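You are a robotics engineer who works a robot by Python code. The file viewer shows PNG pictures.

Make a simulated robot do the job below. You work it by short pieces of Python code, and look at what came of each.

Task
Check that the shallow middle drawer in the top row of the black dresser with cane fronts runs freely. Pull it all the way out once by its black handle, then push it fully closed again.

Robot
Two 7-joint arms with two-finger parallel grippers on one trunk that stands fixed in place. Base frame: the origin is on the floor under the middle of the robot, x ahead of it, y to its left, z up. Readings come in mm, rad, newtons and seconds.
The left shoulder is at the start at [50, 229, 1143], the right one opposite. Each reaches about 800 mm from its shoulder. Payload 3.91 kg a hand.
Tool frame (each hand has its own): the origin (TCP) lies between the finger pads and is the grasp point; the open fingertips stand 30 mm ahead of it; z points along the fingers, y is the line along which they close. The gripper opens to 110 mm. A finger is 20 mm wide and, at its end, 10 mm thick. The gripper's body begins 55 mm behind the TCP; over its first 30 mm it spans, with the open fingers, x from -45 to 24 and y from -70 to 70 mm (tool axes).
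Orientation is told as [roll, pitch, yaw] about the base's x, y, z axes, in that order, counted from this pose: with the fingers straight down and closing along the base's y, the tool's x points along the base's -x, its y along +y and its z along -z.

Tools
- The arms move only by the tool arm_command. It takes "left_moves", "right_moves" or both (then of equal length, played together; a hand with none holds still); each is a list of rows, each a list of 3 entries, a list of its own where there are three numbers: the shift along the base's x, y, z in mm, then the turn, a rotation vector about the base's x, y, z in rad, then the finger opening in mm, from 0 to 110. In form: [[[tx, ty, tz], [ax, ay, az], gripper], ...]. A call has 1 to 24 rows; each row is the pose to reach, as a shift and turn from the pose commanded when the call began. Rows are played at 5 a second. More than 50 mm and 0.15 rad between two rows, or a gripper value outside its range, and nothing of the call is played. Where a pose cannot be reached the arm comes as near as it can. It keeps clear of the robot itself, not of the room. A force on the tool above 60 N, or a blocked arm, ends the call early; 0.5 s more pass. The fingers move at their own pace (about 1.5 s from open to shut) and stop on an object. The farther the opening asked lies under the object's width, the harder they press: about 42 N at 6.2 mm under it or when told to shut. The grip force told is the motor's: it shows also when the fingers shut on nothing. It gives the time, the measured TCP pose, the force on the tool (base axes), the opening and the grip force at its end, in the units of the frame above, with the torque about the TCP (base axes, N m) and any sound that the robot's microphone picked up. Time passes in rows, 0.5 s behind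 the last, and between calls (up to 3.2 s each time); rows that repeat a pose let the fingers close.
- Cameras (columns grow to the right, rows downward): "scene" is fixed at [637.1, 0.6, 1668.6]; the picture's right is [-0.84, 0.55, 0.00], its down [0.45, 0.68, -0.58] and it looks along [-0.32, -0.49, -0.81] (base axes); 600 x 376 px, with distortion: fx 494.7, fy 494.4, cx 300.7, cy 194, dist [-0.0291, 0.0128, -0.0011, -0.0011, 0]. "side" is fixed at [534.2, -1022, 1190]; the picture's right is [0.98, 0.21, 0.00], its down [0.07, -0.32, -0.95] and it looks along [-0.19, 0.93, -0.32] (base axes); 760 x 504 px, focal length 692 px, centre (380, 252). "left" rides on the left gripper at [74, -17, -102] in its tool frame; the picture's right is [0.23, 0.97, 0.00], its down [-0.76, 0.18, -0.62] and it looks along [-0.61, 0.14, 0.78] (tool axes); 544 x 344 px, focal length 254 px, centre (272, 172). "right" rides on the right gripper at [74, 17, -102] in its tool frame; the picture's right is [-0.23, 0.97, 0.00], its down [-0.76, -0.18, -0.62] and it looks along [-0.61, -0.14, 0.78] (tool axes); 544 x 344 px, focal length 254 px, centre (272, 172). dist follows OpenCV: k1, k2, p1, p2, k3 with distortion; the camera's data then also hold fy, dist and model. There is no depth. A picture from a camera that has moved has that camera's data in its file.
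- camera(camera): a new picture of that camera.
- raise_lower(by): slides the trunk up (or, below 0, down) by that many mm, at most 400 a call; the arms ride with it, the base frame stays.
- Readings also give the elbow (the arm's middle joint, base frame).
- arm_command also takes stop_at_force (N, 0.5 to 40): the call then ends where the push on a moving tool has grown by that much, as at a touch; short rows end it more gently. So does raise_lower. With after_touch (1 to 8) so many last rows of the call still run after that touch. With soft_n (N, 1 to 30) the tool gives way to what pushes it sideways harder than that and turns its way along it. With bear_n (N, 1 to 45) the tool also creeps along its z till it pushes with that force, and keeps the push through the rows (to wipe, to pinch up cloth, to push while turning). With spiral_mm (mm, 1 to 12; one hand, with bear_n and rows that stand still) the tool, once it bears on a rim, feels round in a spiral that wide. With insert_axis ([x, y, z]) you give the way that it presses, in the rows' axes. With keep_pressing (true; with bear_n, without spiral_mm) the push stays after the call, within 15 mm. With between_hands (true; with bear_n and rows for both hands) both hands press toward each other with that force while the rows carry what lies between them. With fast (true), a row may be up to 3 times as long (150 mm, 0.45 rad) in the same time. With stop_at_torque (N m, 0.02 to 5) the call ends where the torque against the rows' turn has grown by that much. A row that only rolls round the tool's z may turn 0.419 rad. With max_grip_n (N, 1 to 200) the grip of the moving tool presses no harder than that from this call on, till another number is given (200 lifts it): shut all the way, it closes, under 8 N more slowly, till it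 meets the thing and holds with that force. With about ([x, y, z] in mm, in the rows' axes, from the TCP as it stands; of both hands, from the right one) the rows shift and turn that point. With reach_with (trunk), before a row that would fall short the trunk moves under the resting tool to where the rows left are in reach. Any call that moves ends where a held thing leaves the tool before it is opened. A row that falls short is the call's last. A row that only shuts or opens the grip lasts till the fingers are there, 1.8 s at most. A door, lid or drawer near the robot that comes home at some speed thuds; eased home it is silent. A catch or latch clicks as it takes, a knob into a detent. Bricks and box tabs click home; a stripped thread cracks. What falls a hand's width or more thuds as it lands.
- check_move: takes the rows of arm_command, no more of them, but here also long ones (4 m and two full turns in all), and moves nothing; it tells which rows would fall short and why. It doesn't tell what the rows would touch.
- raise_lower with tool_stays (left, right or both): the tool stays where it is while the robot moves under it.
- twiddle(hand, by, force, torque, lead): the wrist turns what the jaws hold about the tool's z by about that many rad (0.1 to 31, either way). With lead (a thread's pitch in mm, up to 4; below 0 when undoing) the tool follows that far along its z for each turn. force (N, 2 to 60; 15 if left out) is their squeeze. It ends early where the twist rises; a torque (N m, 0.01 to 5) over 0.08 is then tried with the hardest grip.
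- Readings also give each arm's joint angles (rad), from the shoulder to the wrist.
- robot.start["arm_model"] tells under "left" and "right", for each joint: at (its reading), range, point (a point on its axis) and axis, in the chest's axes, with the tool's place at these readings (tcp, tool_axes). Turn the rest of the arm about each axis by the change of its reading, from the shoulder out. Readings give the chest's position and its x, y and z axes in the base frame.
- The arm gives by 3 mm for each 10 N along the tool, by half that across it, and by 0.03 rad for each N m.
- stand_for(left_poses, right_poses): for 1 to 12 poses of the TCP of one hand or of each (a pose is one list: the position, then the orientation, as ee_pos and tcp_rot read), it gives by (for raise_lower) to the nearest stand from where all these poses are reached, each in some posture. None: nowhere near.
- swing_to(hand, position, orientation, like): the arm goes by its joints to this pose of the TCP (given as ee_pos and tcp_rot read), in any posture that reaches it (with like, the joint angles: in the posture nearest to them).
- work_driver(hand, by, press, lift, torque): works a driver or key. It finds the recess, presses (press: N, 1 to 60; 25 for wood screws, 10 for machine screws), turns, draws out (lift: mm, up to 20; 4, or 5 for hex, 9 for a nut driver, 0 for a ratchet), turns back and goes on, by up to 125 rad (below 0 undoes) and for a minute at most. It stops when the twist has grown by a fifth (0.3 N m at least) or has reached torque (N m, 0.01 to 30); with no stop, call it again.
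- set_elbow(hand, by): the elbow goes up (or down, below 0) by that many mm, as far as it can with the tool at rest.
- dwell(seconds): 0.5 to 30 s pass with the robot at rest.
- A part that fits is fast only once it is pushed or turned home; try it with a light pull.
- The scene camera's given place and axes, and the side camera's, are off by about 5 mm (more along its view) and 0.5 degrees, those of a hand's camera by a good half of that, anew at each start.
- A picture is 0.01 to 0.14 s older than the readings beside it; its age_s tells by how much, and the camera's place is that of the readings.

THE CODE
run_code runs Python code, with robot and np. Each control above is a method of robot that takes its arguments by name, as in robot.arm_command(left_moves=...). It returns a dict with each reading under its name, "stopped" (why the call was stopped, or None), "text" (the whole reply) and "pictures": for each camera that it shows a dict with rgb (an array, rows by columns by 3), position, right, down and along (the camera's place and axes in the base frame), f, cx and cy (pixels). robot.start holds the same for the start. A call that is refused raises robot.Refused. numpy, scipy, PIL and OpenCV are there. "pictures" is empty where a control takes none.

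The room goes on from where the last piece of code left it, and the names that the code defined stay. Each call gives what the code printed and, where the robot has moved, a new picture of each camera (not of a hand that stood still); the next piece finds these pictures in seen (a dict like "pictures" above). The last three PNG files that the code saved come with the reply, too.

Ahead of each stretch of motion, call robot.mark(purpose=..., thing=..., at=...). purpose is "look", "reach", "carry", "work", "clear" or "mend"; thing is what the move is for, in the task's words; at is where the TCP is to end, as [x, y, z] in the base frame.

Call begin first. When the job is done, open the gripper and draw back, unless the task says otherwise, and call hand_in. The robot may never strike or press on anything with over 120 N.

Request:
begin()

```text
The code runs in /workdir/runs/start0.
t: 0.0
left_ee_pos: [407.8, -80.5, 1051.5]
left_tcp_rot: [-0.001, 0.0, 0.002]
left_ft_force: [0.8, -1.1, 0.1]
left_wrist_torque: [0.02, 0.0, 0.02]
left_gripper_width: 110.0
left_gripper_force: 0.0
left_joint angles: [1.581, -0.024, -1.267, 1.447, 1.543, -1.874, 1.47]
left_elbow: [359.2, 201.5, 1154.1]
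right_ee_pos: [307.1, -355.9, 1087.0]
right_tcp_rot: [0.0, 0.0, -0.001]
right_ft_force: [0.2, -0.1, 0.0]
right_wrist_torque: [0.0, -0.04, -0.01]
right_gripper_width: 110.1
right_gripper_force: 0.1
right_joint angles: [1.342, 1.442, -0.82, 2.187, -1.274, 2.011, -2.342]
right_elbow: [102.6, -534.7, 1143.6]
trunk travel left (down, up): [-363.0, 140.0]
chest position: [0.6, 0.8, 1143.6]
chest axes: [[1.0, 0.0, 0.0], [0.0, 1.0, 0.0], [0.0, 0.0, 1.0]]
at 0 s; pictures: scene, right, left, side
```

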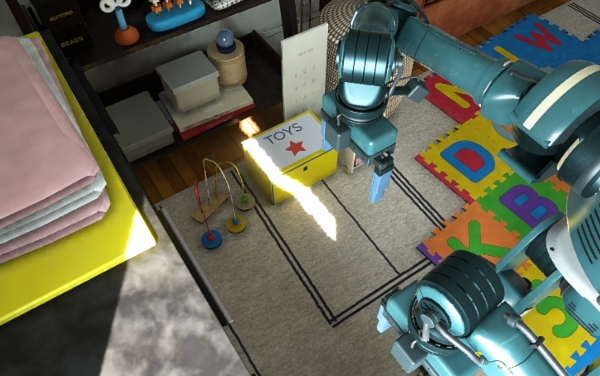

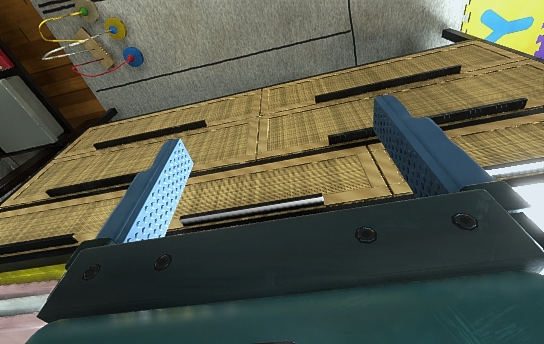

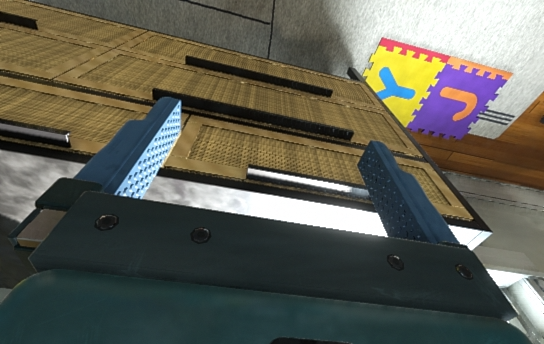

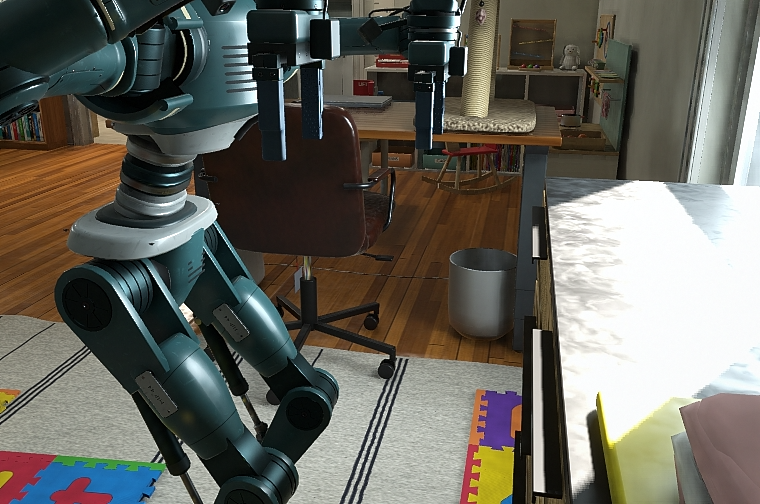

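```python
from PIL import Image
import numpy as np
print(robot.start.keys())
P=robot.start['pictures']
for k,v in P.items():
    print(k,{a:(b if a!='rgb' else b.shape) for a,b in v.items()})
    Image.fromarray(v['rgb']).resize((v['rgb'].shape[1]*3,v['rgb'].shape[0]*3),Image.LANCZOS).save(f'{k}0.png')
print(robot.start['arm_model'])
```

```text
dict_keys(['stopped', 'text', 't', 'left_ee_pos', 'left_tcp_rot', 'left_ft_force', 'left_wrist_torque', 'left_gripper_width', 'left_gripper_force', 'left_joint angles', 'left_elbow', 'right_ee_pos', 'right_tcp_rot', 'right_ft_force', 'right_wrist_torque', 'right_gripper_width', 'right_gripper_force', 'right_joint angles', 'right_elbow', 'trunk travel left (down, up)', 'chest position', 'chest axes', 'pictures', 'arm_model'])
scene {'position': array([6.3710e+02, 6.0000e-01, 1.6686e+03]), 'right': array([-0.8355,  0.5495,  0.    ]), 'down': array([ 0.4472,  0.68  , -0.5811]), 'along': array([-0.3193, -0.4855, -0.8138]), 'f': 494.7, 'cx': 300.7, 'cy': 194.0, 'fy': 494.4, 'dist': array([-0.0291,  0.0128, -0.0011, -0.0011,  0.    ]), 'model': 'radial', 'age_s': 0.107, 'rgb': (376, 600, 3)}
right {'position': array([ 232.9, -336.3, 1189.1]), 'right': array([2.281e-01, 9.736e-01, 7.000e-04]), 'down': array([ 0.7625, -0.1791,  0.6219]), 'along': array([ 0.6055, -0.1413, -0.7831]), 'f': 253.9, 'cx': 272.0, 'cy': 172.0, 'age_s': 0.131, 'rgb': (344, 544, 3)}
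left {'position': array([ 335.3,  -96.1, 1154.9]), 'right': array([-0.2274,  0.9738,  0.0011]), 'down': array([0.7614, 0.1772, 0.6237]), 'along': array([ 0.6071,  0.1427, -0.7818]), 'f': 253.9, 'cx': 272.0, 'cy': 172.0, 'age_s': 0.13, 'rgb': (344, 544, 3)}
side {'position': array([  534.2, -1022. ,  1190. ]), 'right': array([0.9786, 0.2059, 0.    ]), 'down': array([ 0.0667, -0.3171, -0.946 ]), 'along': array([-0.1948,  0.9258, -0.324 ]), 'f': 692.4, 'cx': 380.0, 'cy': 252.0, 'age_s': 0.106, 'rgb': (504, 760, 3)}
{'left': {'at': [1.58144, -0.02391, -1.26728, 1.4467, 1.54287, -1.87379, 1.46974], 'range': [[-1.15192, 2.96706], [-0.40143, 2.56563], [-2.56563, 2.56563], [0.03491, 2.51327], [-2.86234, 2.86234], [-2.00713, 2.00713], [-3.00197, 3.00197]], 'point': [[50.0, 164.6, 0.0], [50.0, 229.0, 0.0], [143.0, 226.8, 1.0], [359.4, 202.5, 9.3], [388.7, 113.2, 37.3], [408.6, -80.5, 98.1], [408.6, -80.5, 43.1]], 'axis': [[0.0, -1.0, 0.0], [-0.0107, 0.0, 0.9999], [-0.9997, 0.024, -0.0107], [0.003, -0.2988, -0.9543], [-0.0978, 0.9496, -0.2977], [-0.9947, -0.1025, -0.0002], [-0.0002, -0.0007, 1.0]], 'slides': [False, False, False, False, False, False, False], 'tcp': [408.6, -80.4, -91.9], 'tool_axes': [[-1.0, -0.0017, -0.0002], [-0.0017, 1.0, 0.0007], [0.0002, 0.0007, -1.0]]}, 'right': {'at': [1.34181, 1.44199, -0.81978, 2.18602, -1.27409, 2.00992, -2.34188], 'range': [[-1.15192, 2.96706], [-0.40143, 2.56563], [-2.56563, 2.56563], [0.03491, 2.51327], [-2.86234, 2.86234], [-2.00713, 2.00713], [-3.00197, 3.00197]], 'point': [[50.0, -164.6, 0.0], [50.0, -229.0, 0.0], [61.6, -321.2, -2.7], [106.0, -534.6, 1.0], [178.6, -487.4, 47.1], [307.2, -354.9, 133.8], [307.2, -354.9, 78.8]], 'axis': [[0.0, -1.0, 0.0], [-0.227, 0.0, -0.9739], [0.1252, -0.9917, -0.0292], [-0.4931, -0.0877, 0.8655],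 [0.6308, 0.6491, 0.4252], [-0.7171, 0.697, -0.0001], [0.0, -0.0001, -1.0]], 'slides': [False, False, False, False, False, False, False], 'tcp': [307.3, -355.0, -56.2], 'tool_axes': [[-1.0, 0.0, 0.0], [0.0, 1.0, -0.0001], [0.0, -0.0001, -1.0]]}}
at 0 s; pictures: scene0.png, right0.png, left0.png
```

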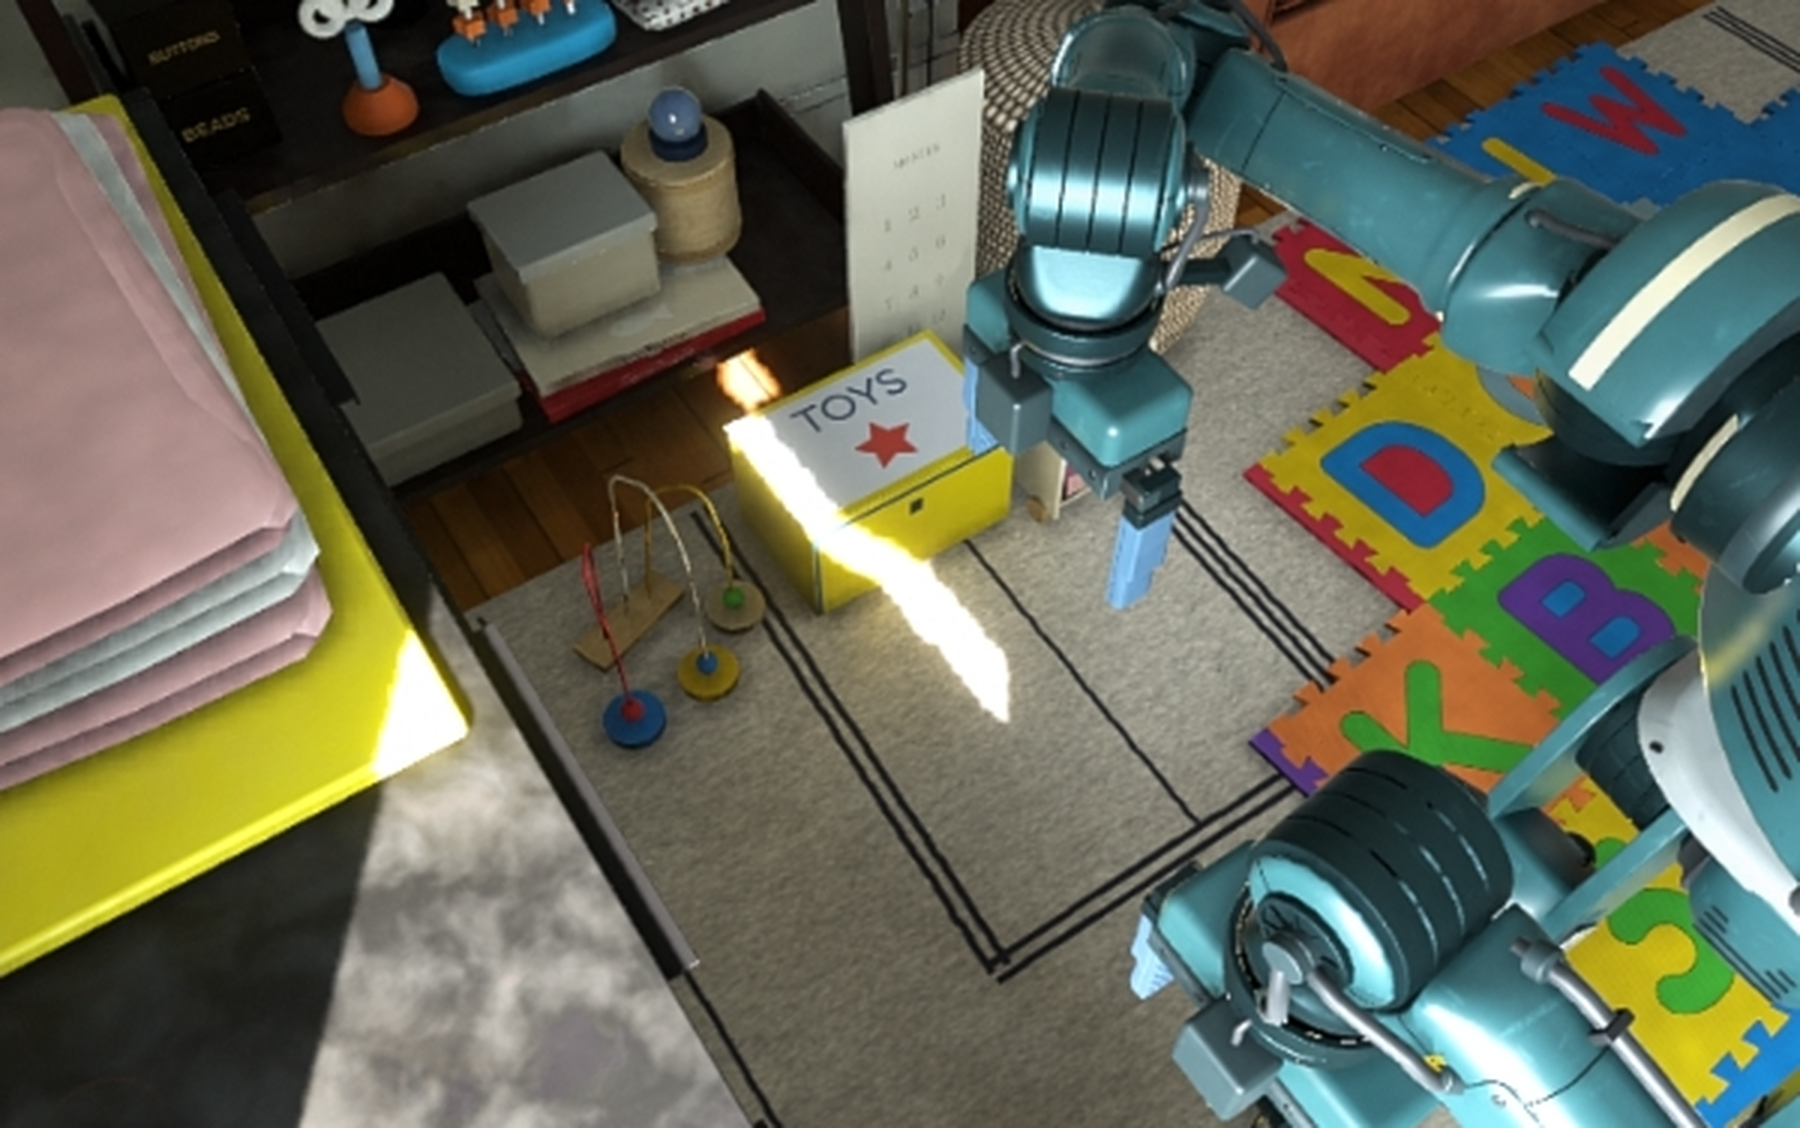

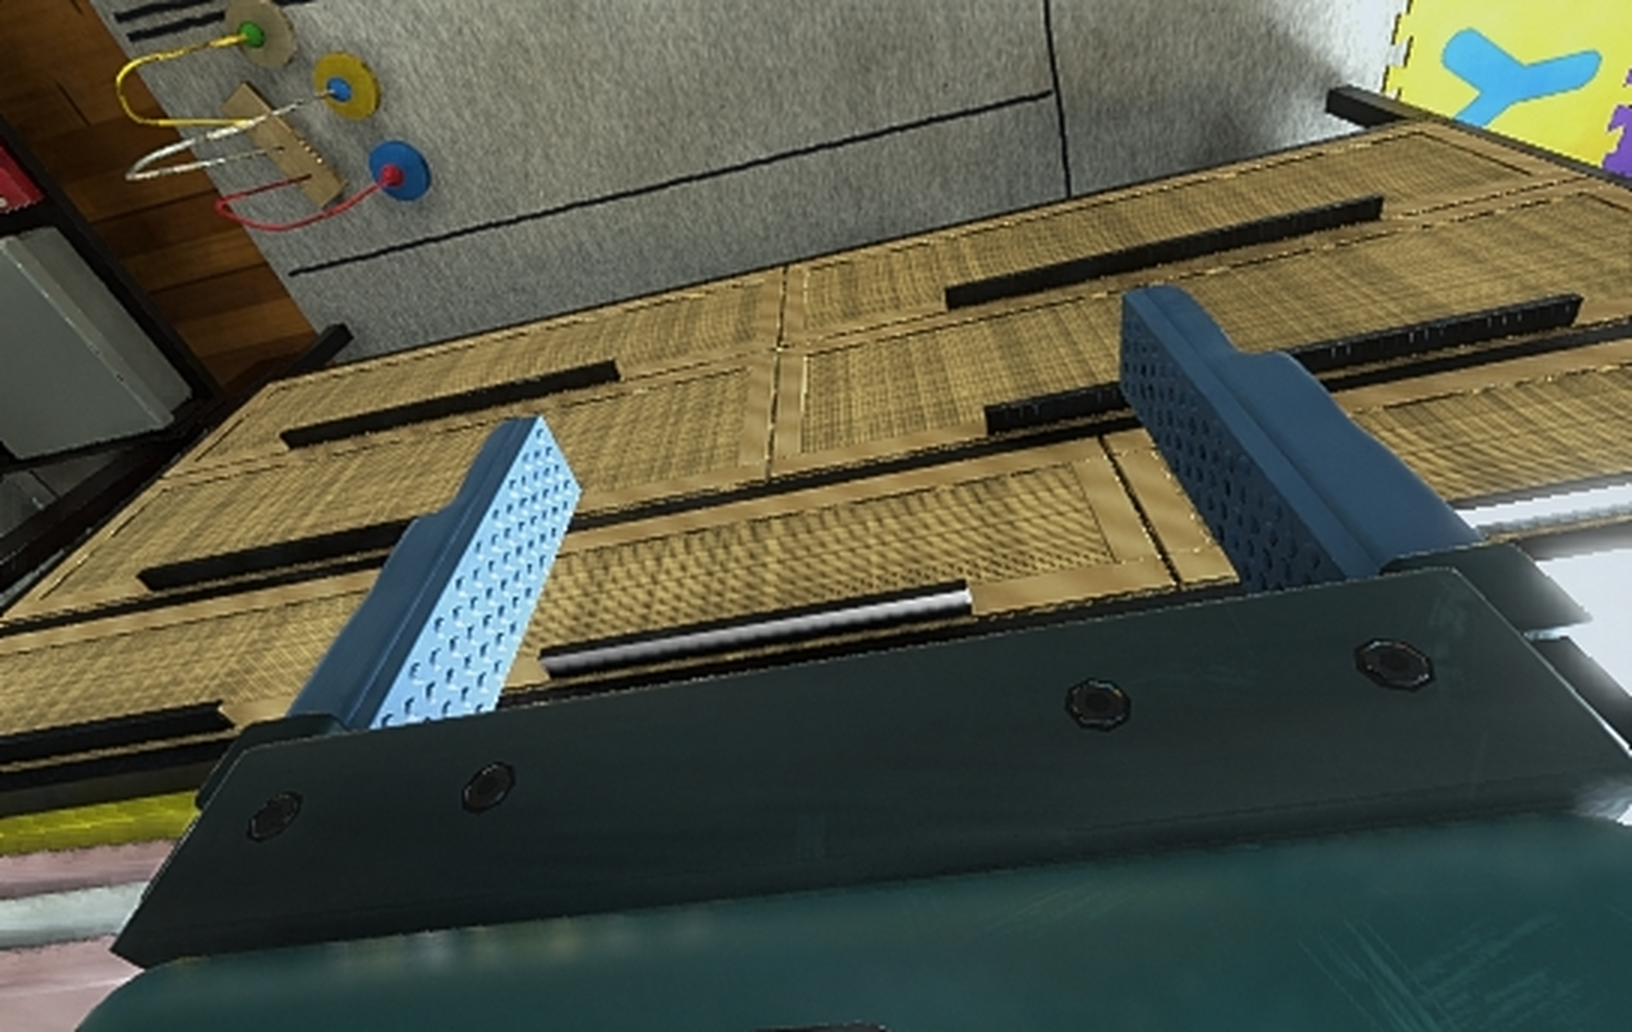

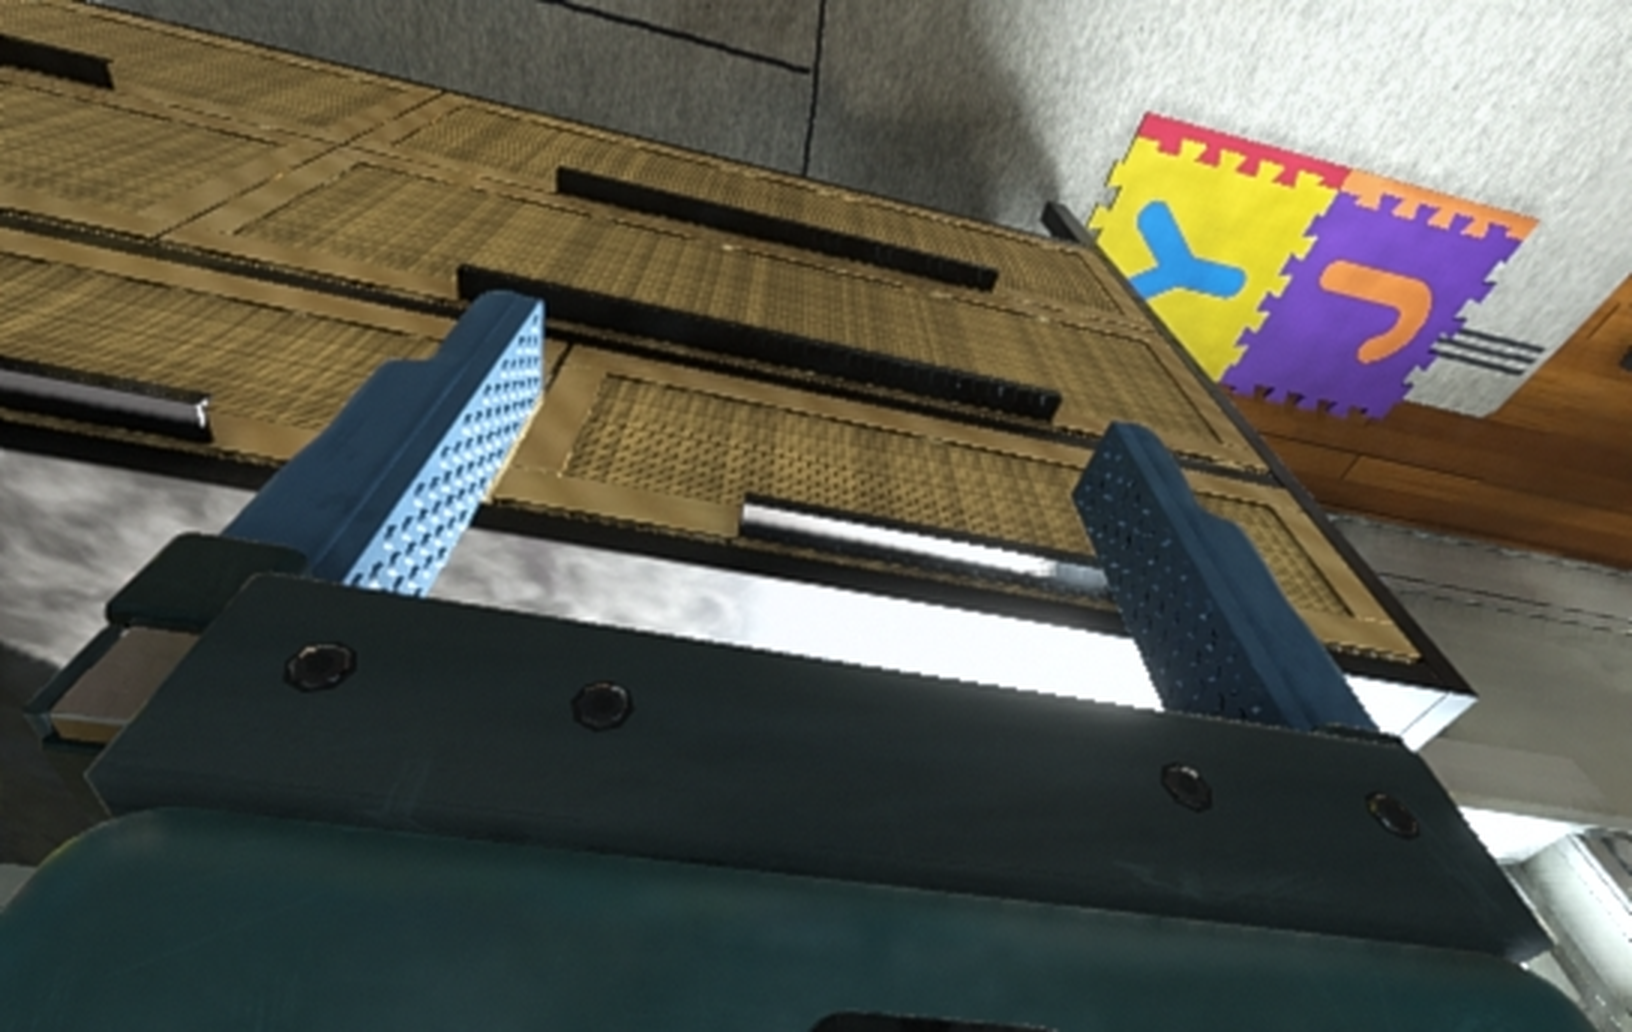

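```python
import cv2
def crop(p,box,s,name,gain=1.0,gamma=1.0):
    a=p['rgb'].astype(float)/255
    a=np.clip(a*gain,0,1)**gamma
    im=Image.fromarray((a*255).astype(np.uint8)).crop(box)
    im=im.resize((im.width*s,im.height*s),Image.BICUBIC); im.save(name)
crop(P['side'],(480,170,620,504),5,'a.png',gamma=0.6)
crop(P['scene'],(130,180,270,350),8,'b.png',gamma=0.6)
crop(P['right'],(160,170,350,250),8,'c.png',gamma=0.6)
```

```text
at 0 s; pictures: a.png, b.png, c.png
```

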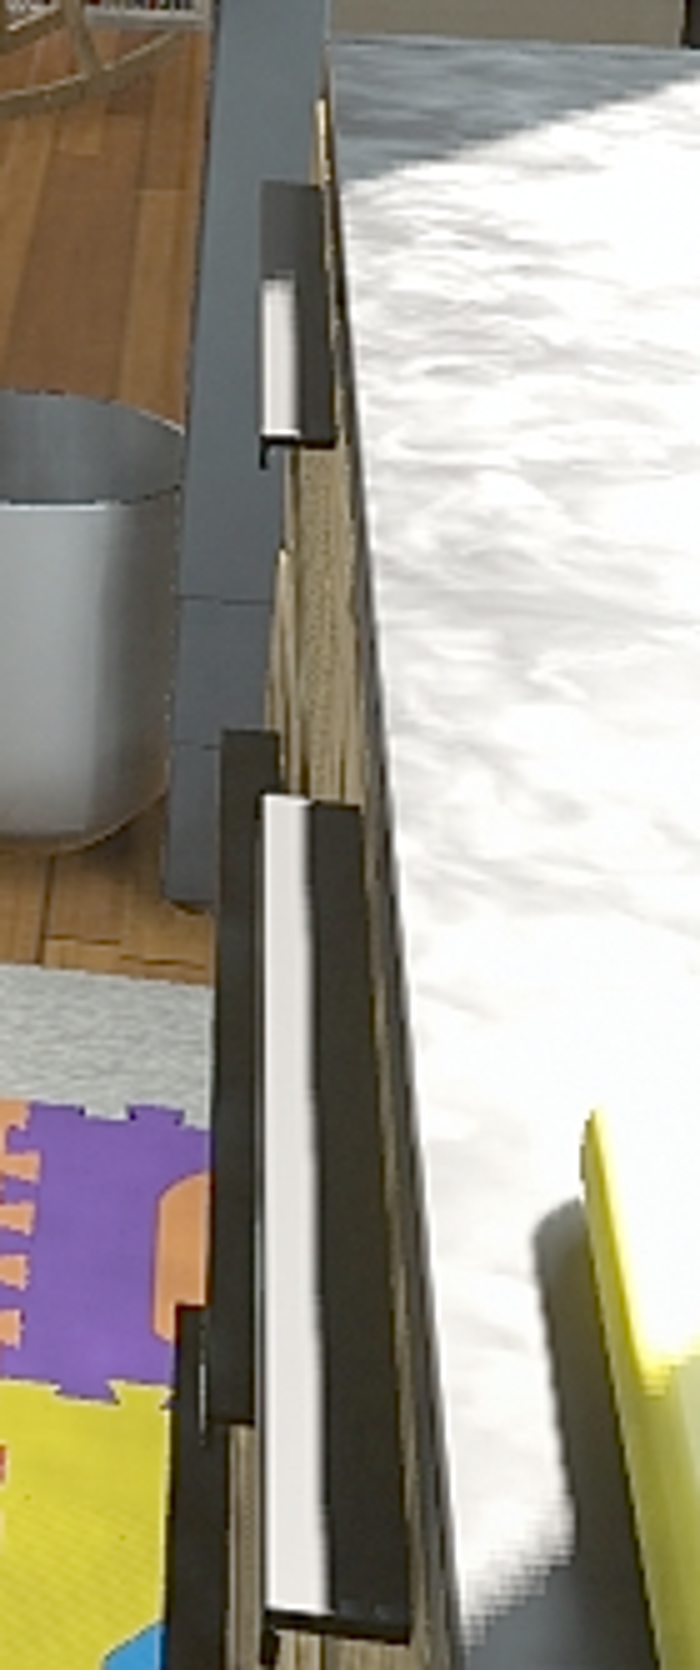

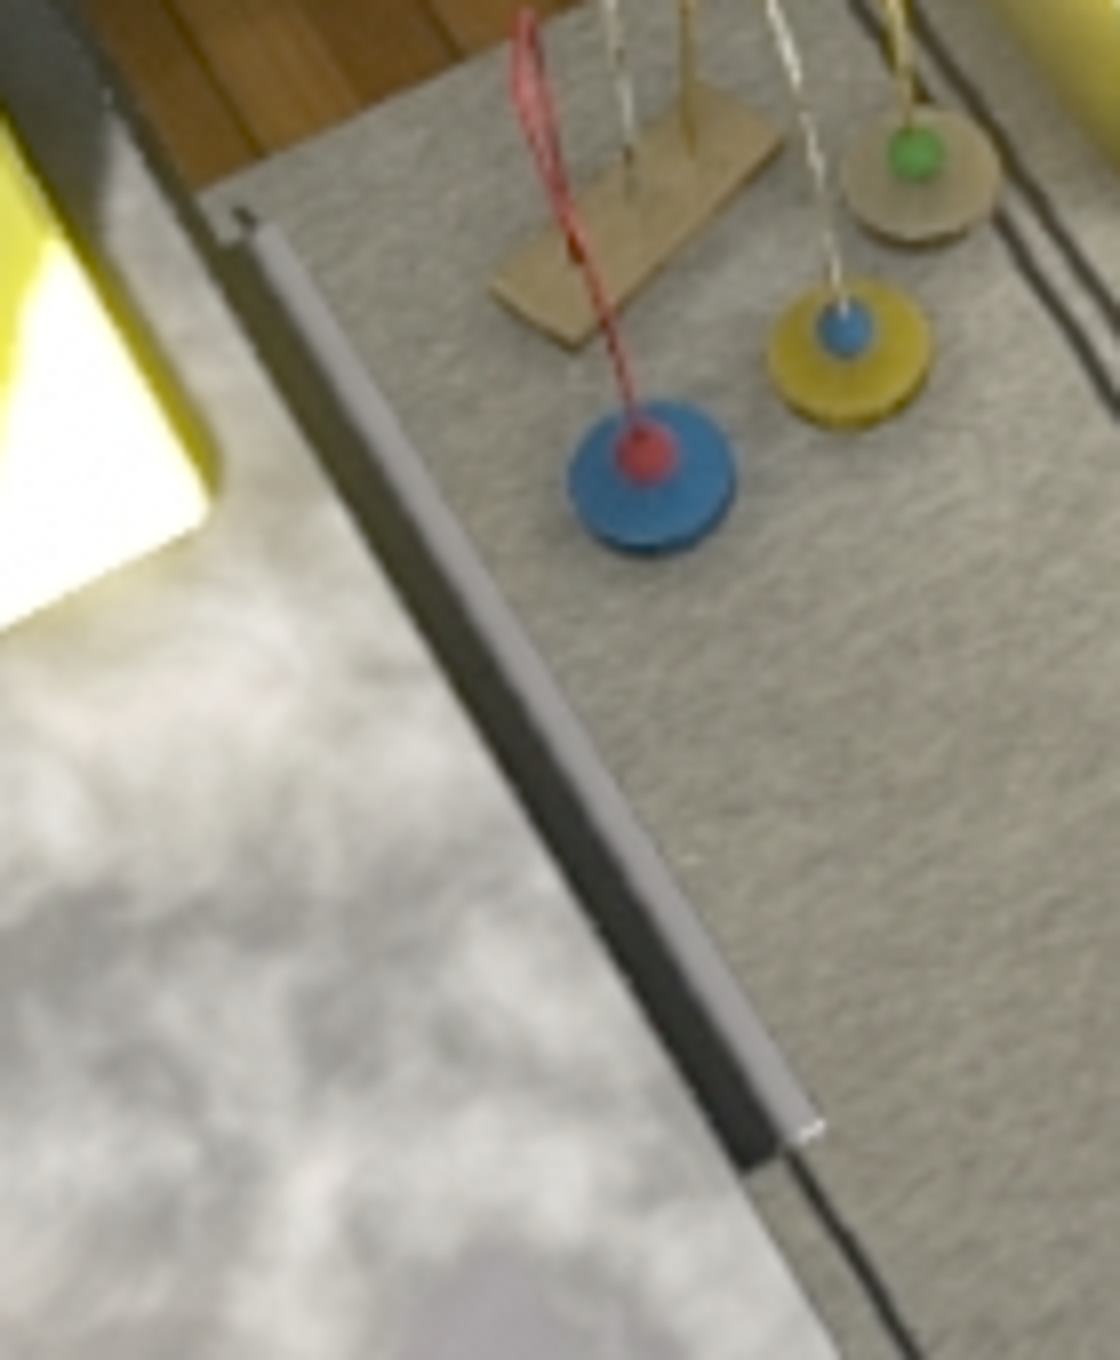

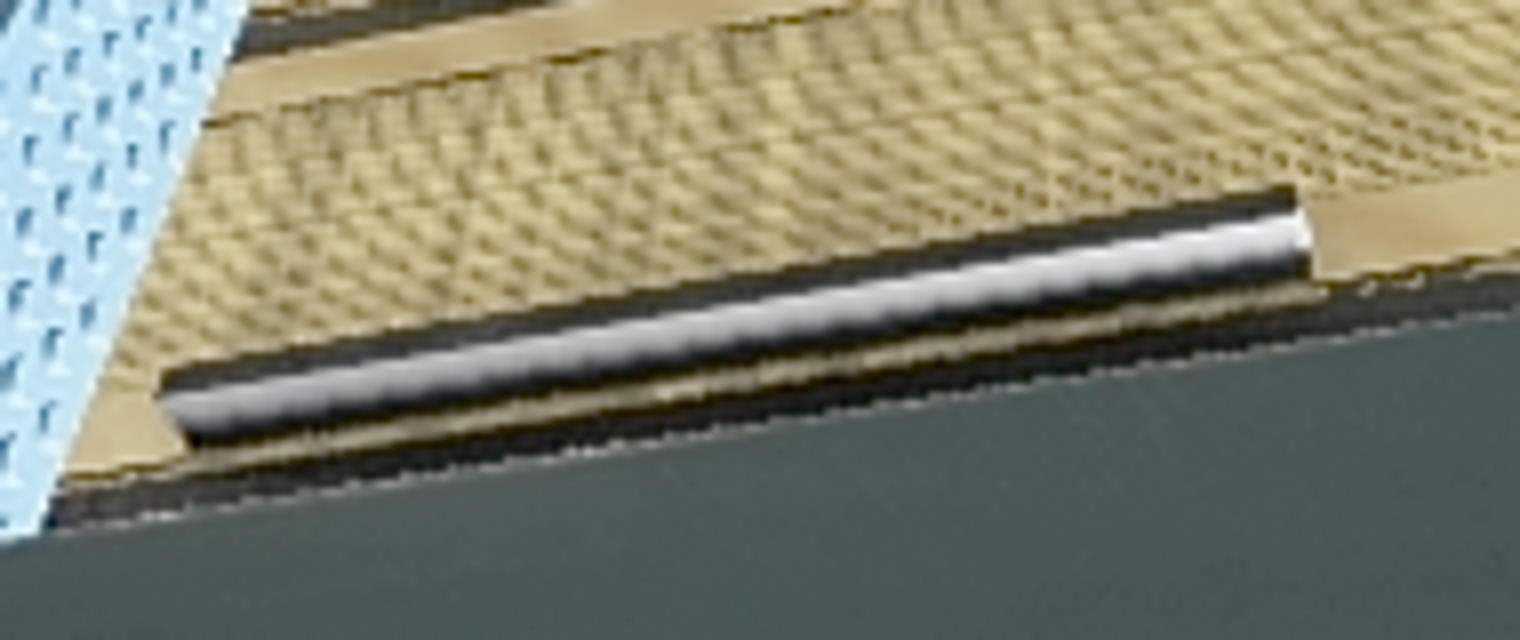

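```python
def ray(p,u,v):
    if 'dist' in p:
        K=np.array([[p['f'],0,p['cx']],[0,p['fy'],p['cy']],[0,0,1]])
        x,y=cv2.undistortPoints(np.array([[[u,v]]],float),K,np.array(p['dist']))[0,0]
    else:
        x,y=(u-p['cx'])/p['f'],(v-p['cy'])/p['f']
    d=x*np.array(p['right'])+y*np.array(p['down'])+np.array(p['along'])
    return np.array(p['position'],float),d/np.linalg.norm(d)
def proj(p,X):
    d=np.array(X,float)-p['position']
    x,y,z=d@p['right'],d@p['down'],d@p['along']
    if 'dist' in p:
        K=np.array([[p['f'],0,p['cx']],[0,p['fy'],p['cy']],[0,0,1]])
        return cv2.projectPoints(np.array([[x,y,z]]),np.zeros(3),np.zeros(3),K,np.array(p['dist']))[0][0,0]
    return np.array([p['cx']+p['f']*x/z,p['cy']+p['f']*y/z])
def tri(obs):
    A=np.zeros((3,3));b=np.zeros(3)
    for p,u,v in obs:
        o,d=ray(p,u,v);M=np.eye(3)-np.outer(d,d);A+=M;b+=M@o
    X=np.linalg.solve(A,b)
    return X.round(1),[ (proj(p,X)-[u,v]).round(1).tolist() for p,u,v in obs]
def onplane(p,u,v,ax,val):
    o,d=ray(p,u,v);return (o+d*(val-o[ax])/d[ax]).round(1)
S,R,L,D=P['scene'],P['right'],P['left'],P['side']
# top front corner, +y end
print(tri([(S,130+826/8,180+1126/8),(R,160+1300/8,170+210/8),(L,208/3,398/3),(D,480+263/5,170+795/5)]))
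# top front corner, -y end
print(tri([(S,130+276/8,180+222/8),(R,160+158/8,170+398/8),(D,480+265/5,170+1608/5)]))
# root corners
print(tri([(R,160+1312/8,170+278/8),(L,213/3,442/3),(D,480+360/5,170+803/5)]))
print(tri([(R,160+190/8,170+450/8),(D,480+408/5,170+1618/5)]))
# lip bottom
print(tri([(R,160+163/8,170+372/8),(D,480+263/5,170+1665/5)]))
crop(L,(0,105,110,175),12,'a.png',gamma=0.6)
crop(D,(520,470,580,504),20,'b.png',gamma=0.5)
crop(D,(520,235,560,275),20,'c.png',gamma=0.5)
```

```text
(array([ 558.4, -318.9,  864.8]), [[2.5, 0.1], [1.0, 0.3], [-3.2, 0.5], [2.6, 2.5]])
(array([ 559.2, -595.1,  865.6]), [[2.3, -0.2], [-0.3, 1.2], [4.0, 2.4]])
(array([ 577.4, -318.3,  867. ]), [[1.1, -0.0], [-1.7, -1.2], [1.3, 0.4]])
(array([ 575.6, -593.2,  866.6]), [[0.2, 0.4], [-0.9, 0.6]])
(array([ 556.6, -594.5,  856.9]), [[0.0, 0.1], [-0.1, 0.0]])
at 0 s; pictures: a.png, b.png, c.png
```

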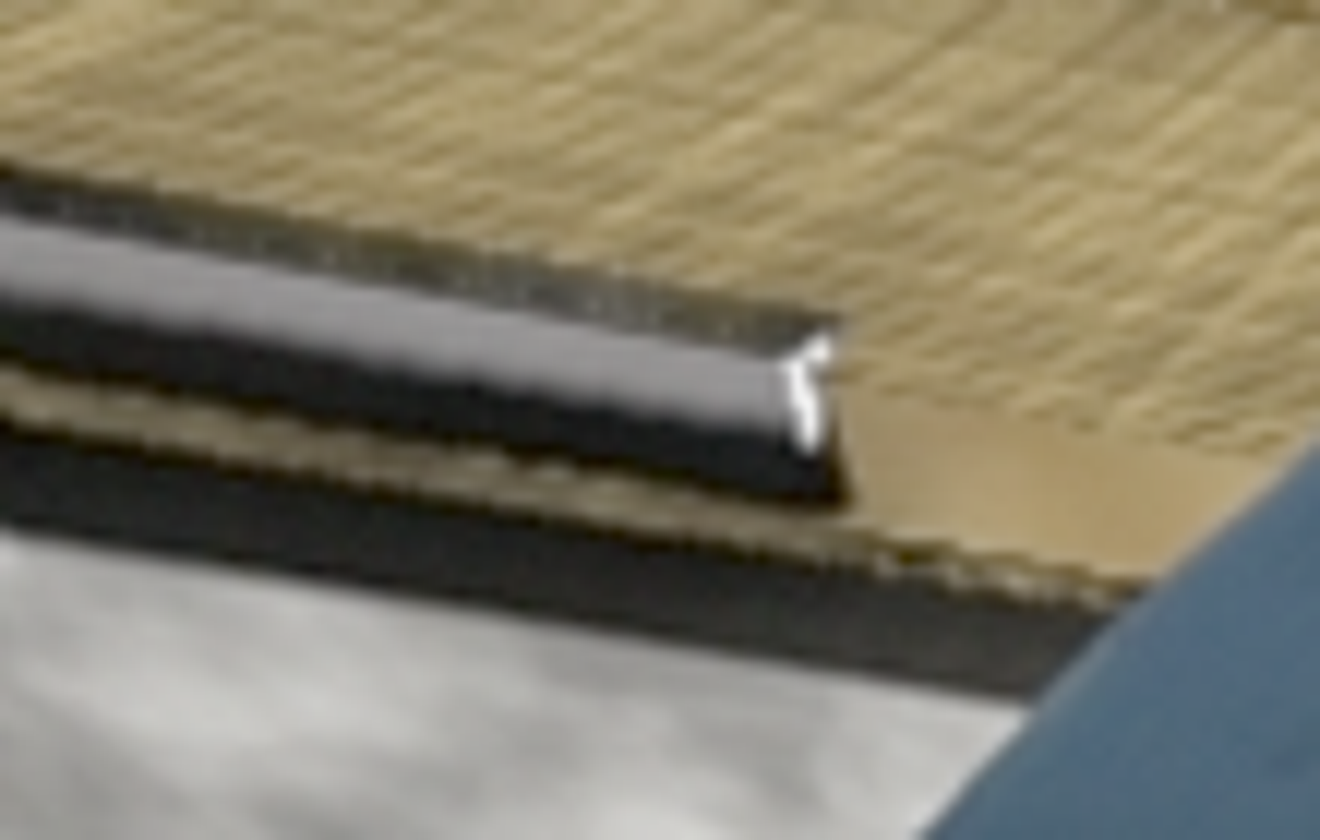

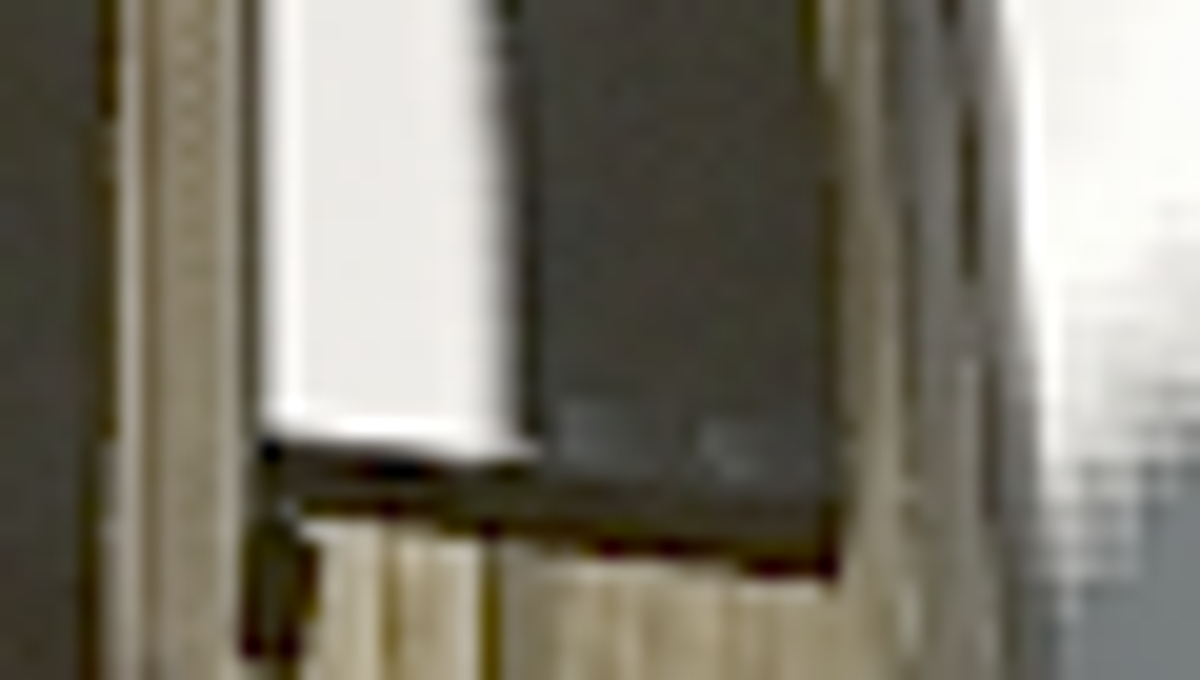

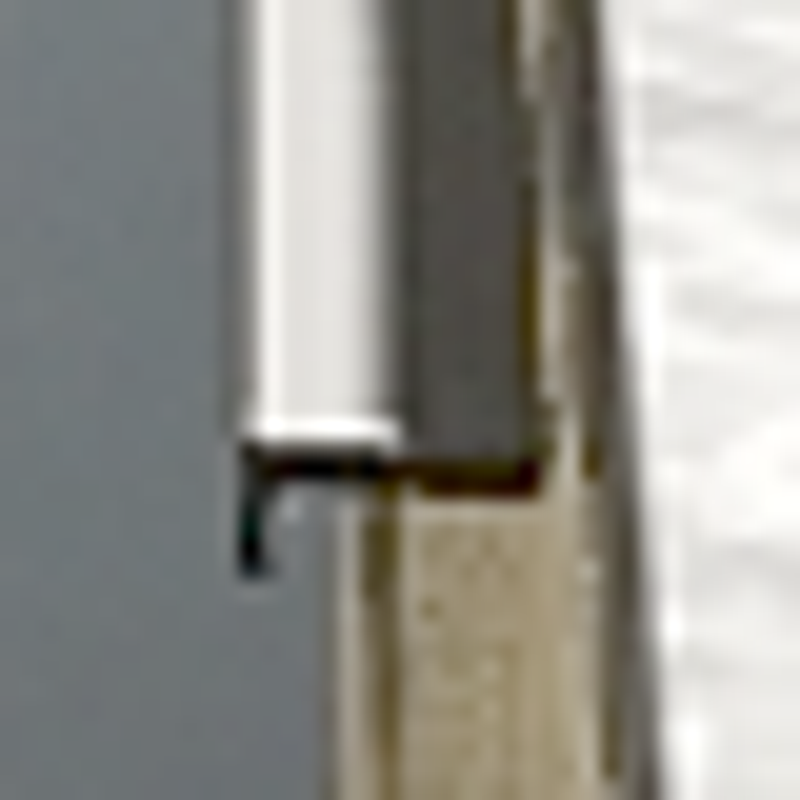

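```python
from scipy.spatial.transform import Rotation as Ro, Slerp
R0=np.diag([-1.,1,-1])
def Rof(rpy): return Ro.from_euler('xyz',rpy).as_matrix()@R0
def rpyof(M): return Ro.from_matrix(M@R0.T).as_euler('xyz')
RA=np.array([[0,1,0],[0,0,1],[1,0,0.]]).T
RB=np.array([[0,-1,0],[0,0,-1],[1,0,0.]]).T
p0=np.array(robot.start['right_ee_pos']);Rs=Rof(robot.start['right_tcp_rot'])
for n,M in (('A',RA),('B',RB)):
    rv=Ro.from_matrix(M@Rs.T).as_rotvec()
    print(n,np.linalg.det(M),rpyof(M),rv)
    rows=[[list(np.array([x,-457,861])-p0),list(rv),40] for x in (490,544,450,350,300,250,200,150,544)]
    print(robot.check_move(right_moves=rows)['text'])
    print(robot.stand_for(right_poses=[[x,-457,861,*rpyof(M)] for x in (544,450,350,250,200,150)])['text'])
# dresser outline
print('top edge',onplane(L,1476/3,695/3,0,577),onplane(L,0,450/3,0,577))
print('gap',onplane(R,1180/3,587/3,0,577),onplane(R,1102/3,437/3,0,577),onplane(L,570/3,347/3,0,577))
print('mid gap',onplane(R,770/3,478/3,0,577),onplane(R,785/3,268/3,0,577))
print(tri([(R,770/3,478/3),(L,157/3,238/3)]),tri([(R,785/3,268/3),(L,445/3,92/3)]),tri([(R,1102/3,437/3),(L,570/3,347/3)]))
print(tri([(L,744/3,505/3),(D,520+245/20,235+442/20)]))
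```

```text
A 1.0 [ 1.57079633  0.         -1.57079633] [ 1.20846314 -1.20967221 -1.20846314]
every row is in reach
by: 0.0
B 1.0 [-1.57079633  0.          1.57079633] [-1.20993594 -1.20872661  1.20993594]
right hand would fall short: row 1, 2, 3, 4, 5, 6, 7, 8, 9 (row 1: joint 5 at its end (1 is at the shoulder); short by 127.0 mm and 0.873 rad; another posture of the arm reaches the last pose; with reach_with the robot looks for a place from which the rows are in reach)
by: 0.0
top edge [577.  325.8 894.6] [ 577.  -378.2  897.1]
gap [ 577.  -201.7  871.6] [ 577.  -199.8  712.7] [ 577.  -195.8  720. ]
mid gap [ 577.  -455.1  683.1] [ 577.  -457.6  214.4]
(array([ 582.9, -457.1,  676.6]), [[-0.0, 0.5], [0.3, -0.7]]) (array([ 583.3, -459.8,  199.2]), [[-0.0, 0.2], [0.1, -0.3]]) (array([ 582.7, -198.3,  707. ]), [[-0.1, 0.6], [0.3, -0.7]])
(array([556. , -79.2, 869.2]), [[-0.0, -1.4], [1.1, -0.9]])
at 0 s; pictures: scene, side
```

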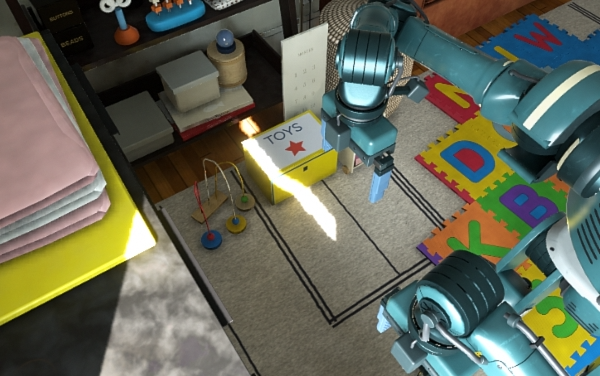

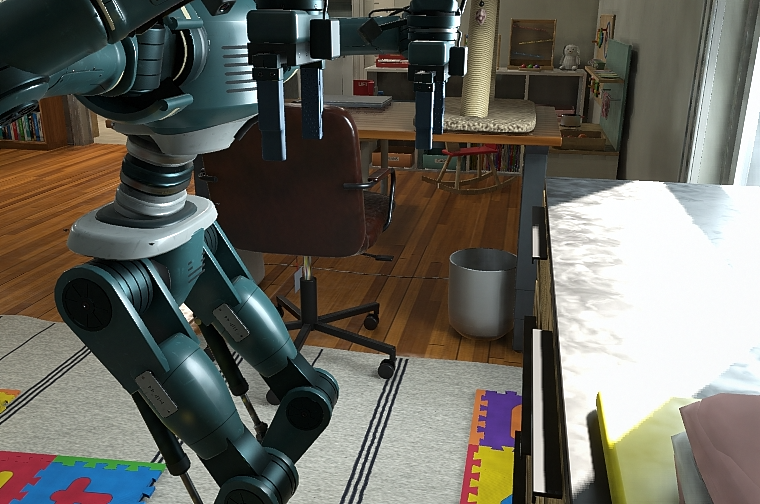

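```python
def ease(n): 
    t=np.arange(1,n+1)/n; return t*t*(3-2*t)
pre=np.array([500.,-457,862])
rv=Ro.from_matrix(RA@Rs.T).as_rotvec()
rows=[[list((pre-p0)*s),list(rv*s),float(110-70*s)] for s in ease(22)]
c=robot.check_move(right_moves=rows)['text'];print(c)
if 'every row' in c:
    robot.mark(purpose='reach',thing='black handle of the middle top drawer',at=list(pre))
    r=robot.arm_command(right_moves=rows);print(r['text'])
```

```text
every row is in reach
t: 6.1
left_ee_pos: [407.8, -80.3, 1051.0]
left_tcp_rot: [0.0, 0.0, 0.002]
left_ft_force: [0.2, -1.3, -0.6]
left_wrist_torque: [0.03, 0.0, -0.03]
left_gripper_width: 110.0
left_gripper_force: 0.0
left_joint angles: [1.583, -0.024, -1.267, 1.447, 1.543, -1.874, 1.47]
left_elbow: [362.1, 203.0, 1151.0]
right_ee_pos: [500.1, -457.2, 862.1]
right_tcp_rot: [1.568, 0.001, -1.571]
right_ft_force: [1.0, -0.3, 0.8]
right_wrist_torque: [0.01, 0.0, 0.02]
right_gripper_width: 40.2
right_gripper_force: 0.1
right_joint angles: [1.365, 1.278, -2.327, 1.644, -1.185, -1.021, -1.904]
right_elbow: [148.9, -523.6, 1107.4]
right joints allow a turn about the tool's z of: [4.887, -1.047]
trunk travel left (down, up): [-363.0, 140.0]
chest position: [0.6, -0.8, 1142.6]
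chest axes: [[1.0, 0.0, 0.0], [0.0, 1.0, 0.0], [0.0, 0.0, 1.0]]
at 6 s; pictures: scene, right, side
```

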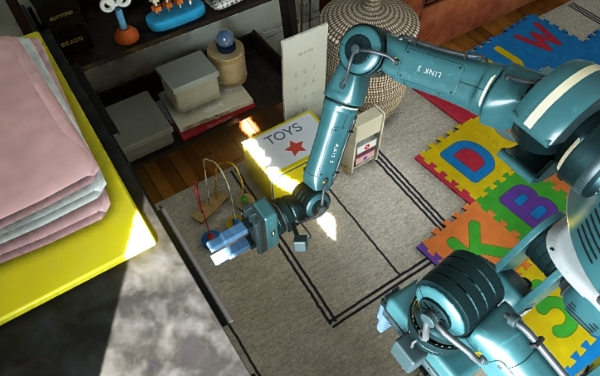

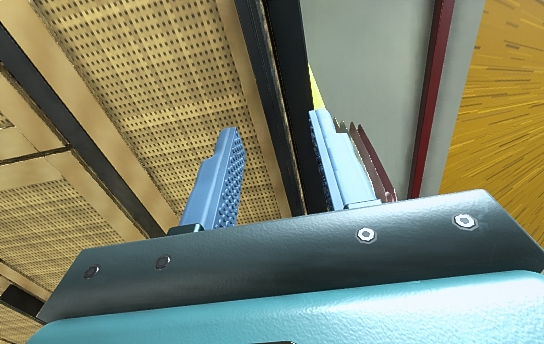

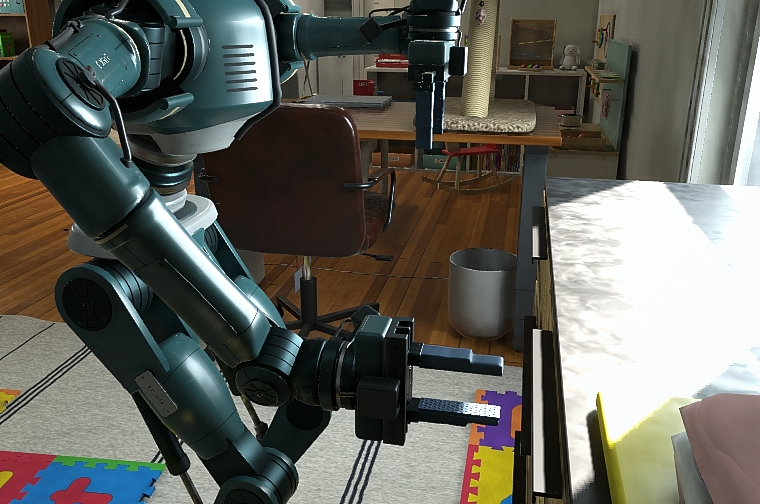

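```python
P1=dict(seen)
def over(p,box,s,name,lines,gamma=0.6):
    a=(p['rgb']/255.)**gamma
    im=np.array(Image.fromarray((a*255).astype(np.uint8)).crop(box).resize(((box[2]-box[0])*s,(box[3]-box[1])*s),Image.BICUBIC))
    for A,B,c in lines:
        for t in np.linspace(0,1,15):
            q=(proj(p,np.array(A)*(1-t)+np.array(B)*t)-box[:2])*s
            cv2.circle(im,(int(q[0]),int(q[1])),2,c,-1)
    Image.fromarray(im).save(name)
ln=[([557,-595,866],[557,-330,866],(255,0,0)),([557,-595,856],[557,-330,856],(255,0,0)),([577,-595,863],[577,-330,863],(0,255,0)),
    ([530,-467,882],[530,-447,882],(255,0,255)),([530,-467,842],[530,-447,842],(255,0,255))]
over(P1['right'],(190,0,370,230),6,'a.png',ln,0.5)
over(P1['side'],(450,320,590,504),7,'b.png',ln)
over(P1['scene'],(150,190,280,330),8,'c.png',ln)
print({k:v for k,v in P1['right'].items() if k!='rgb'})
```

```text
{'position': array([ 396.2, -382.8,  878.8]), 'right': array([ 0.0056, -0.227 ,  0.9739]), 'down': array([-0.6241, -0.7618, -0.1739]), 'along': array([ 0.7813, -0.6068, -0.1459]), 'f': 253.9, 'cx': 272.0, 'cy': 172.0, 'age_s': 0.121}
at 6 s; pictures: a.png, b.png, c.png
```

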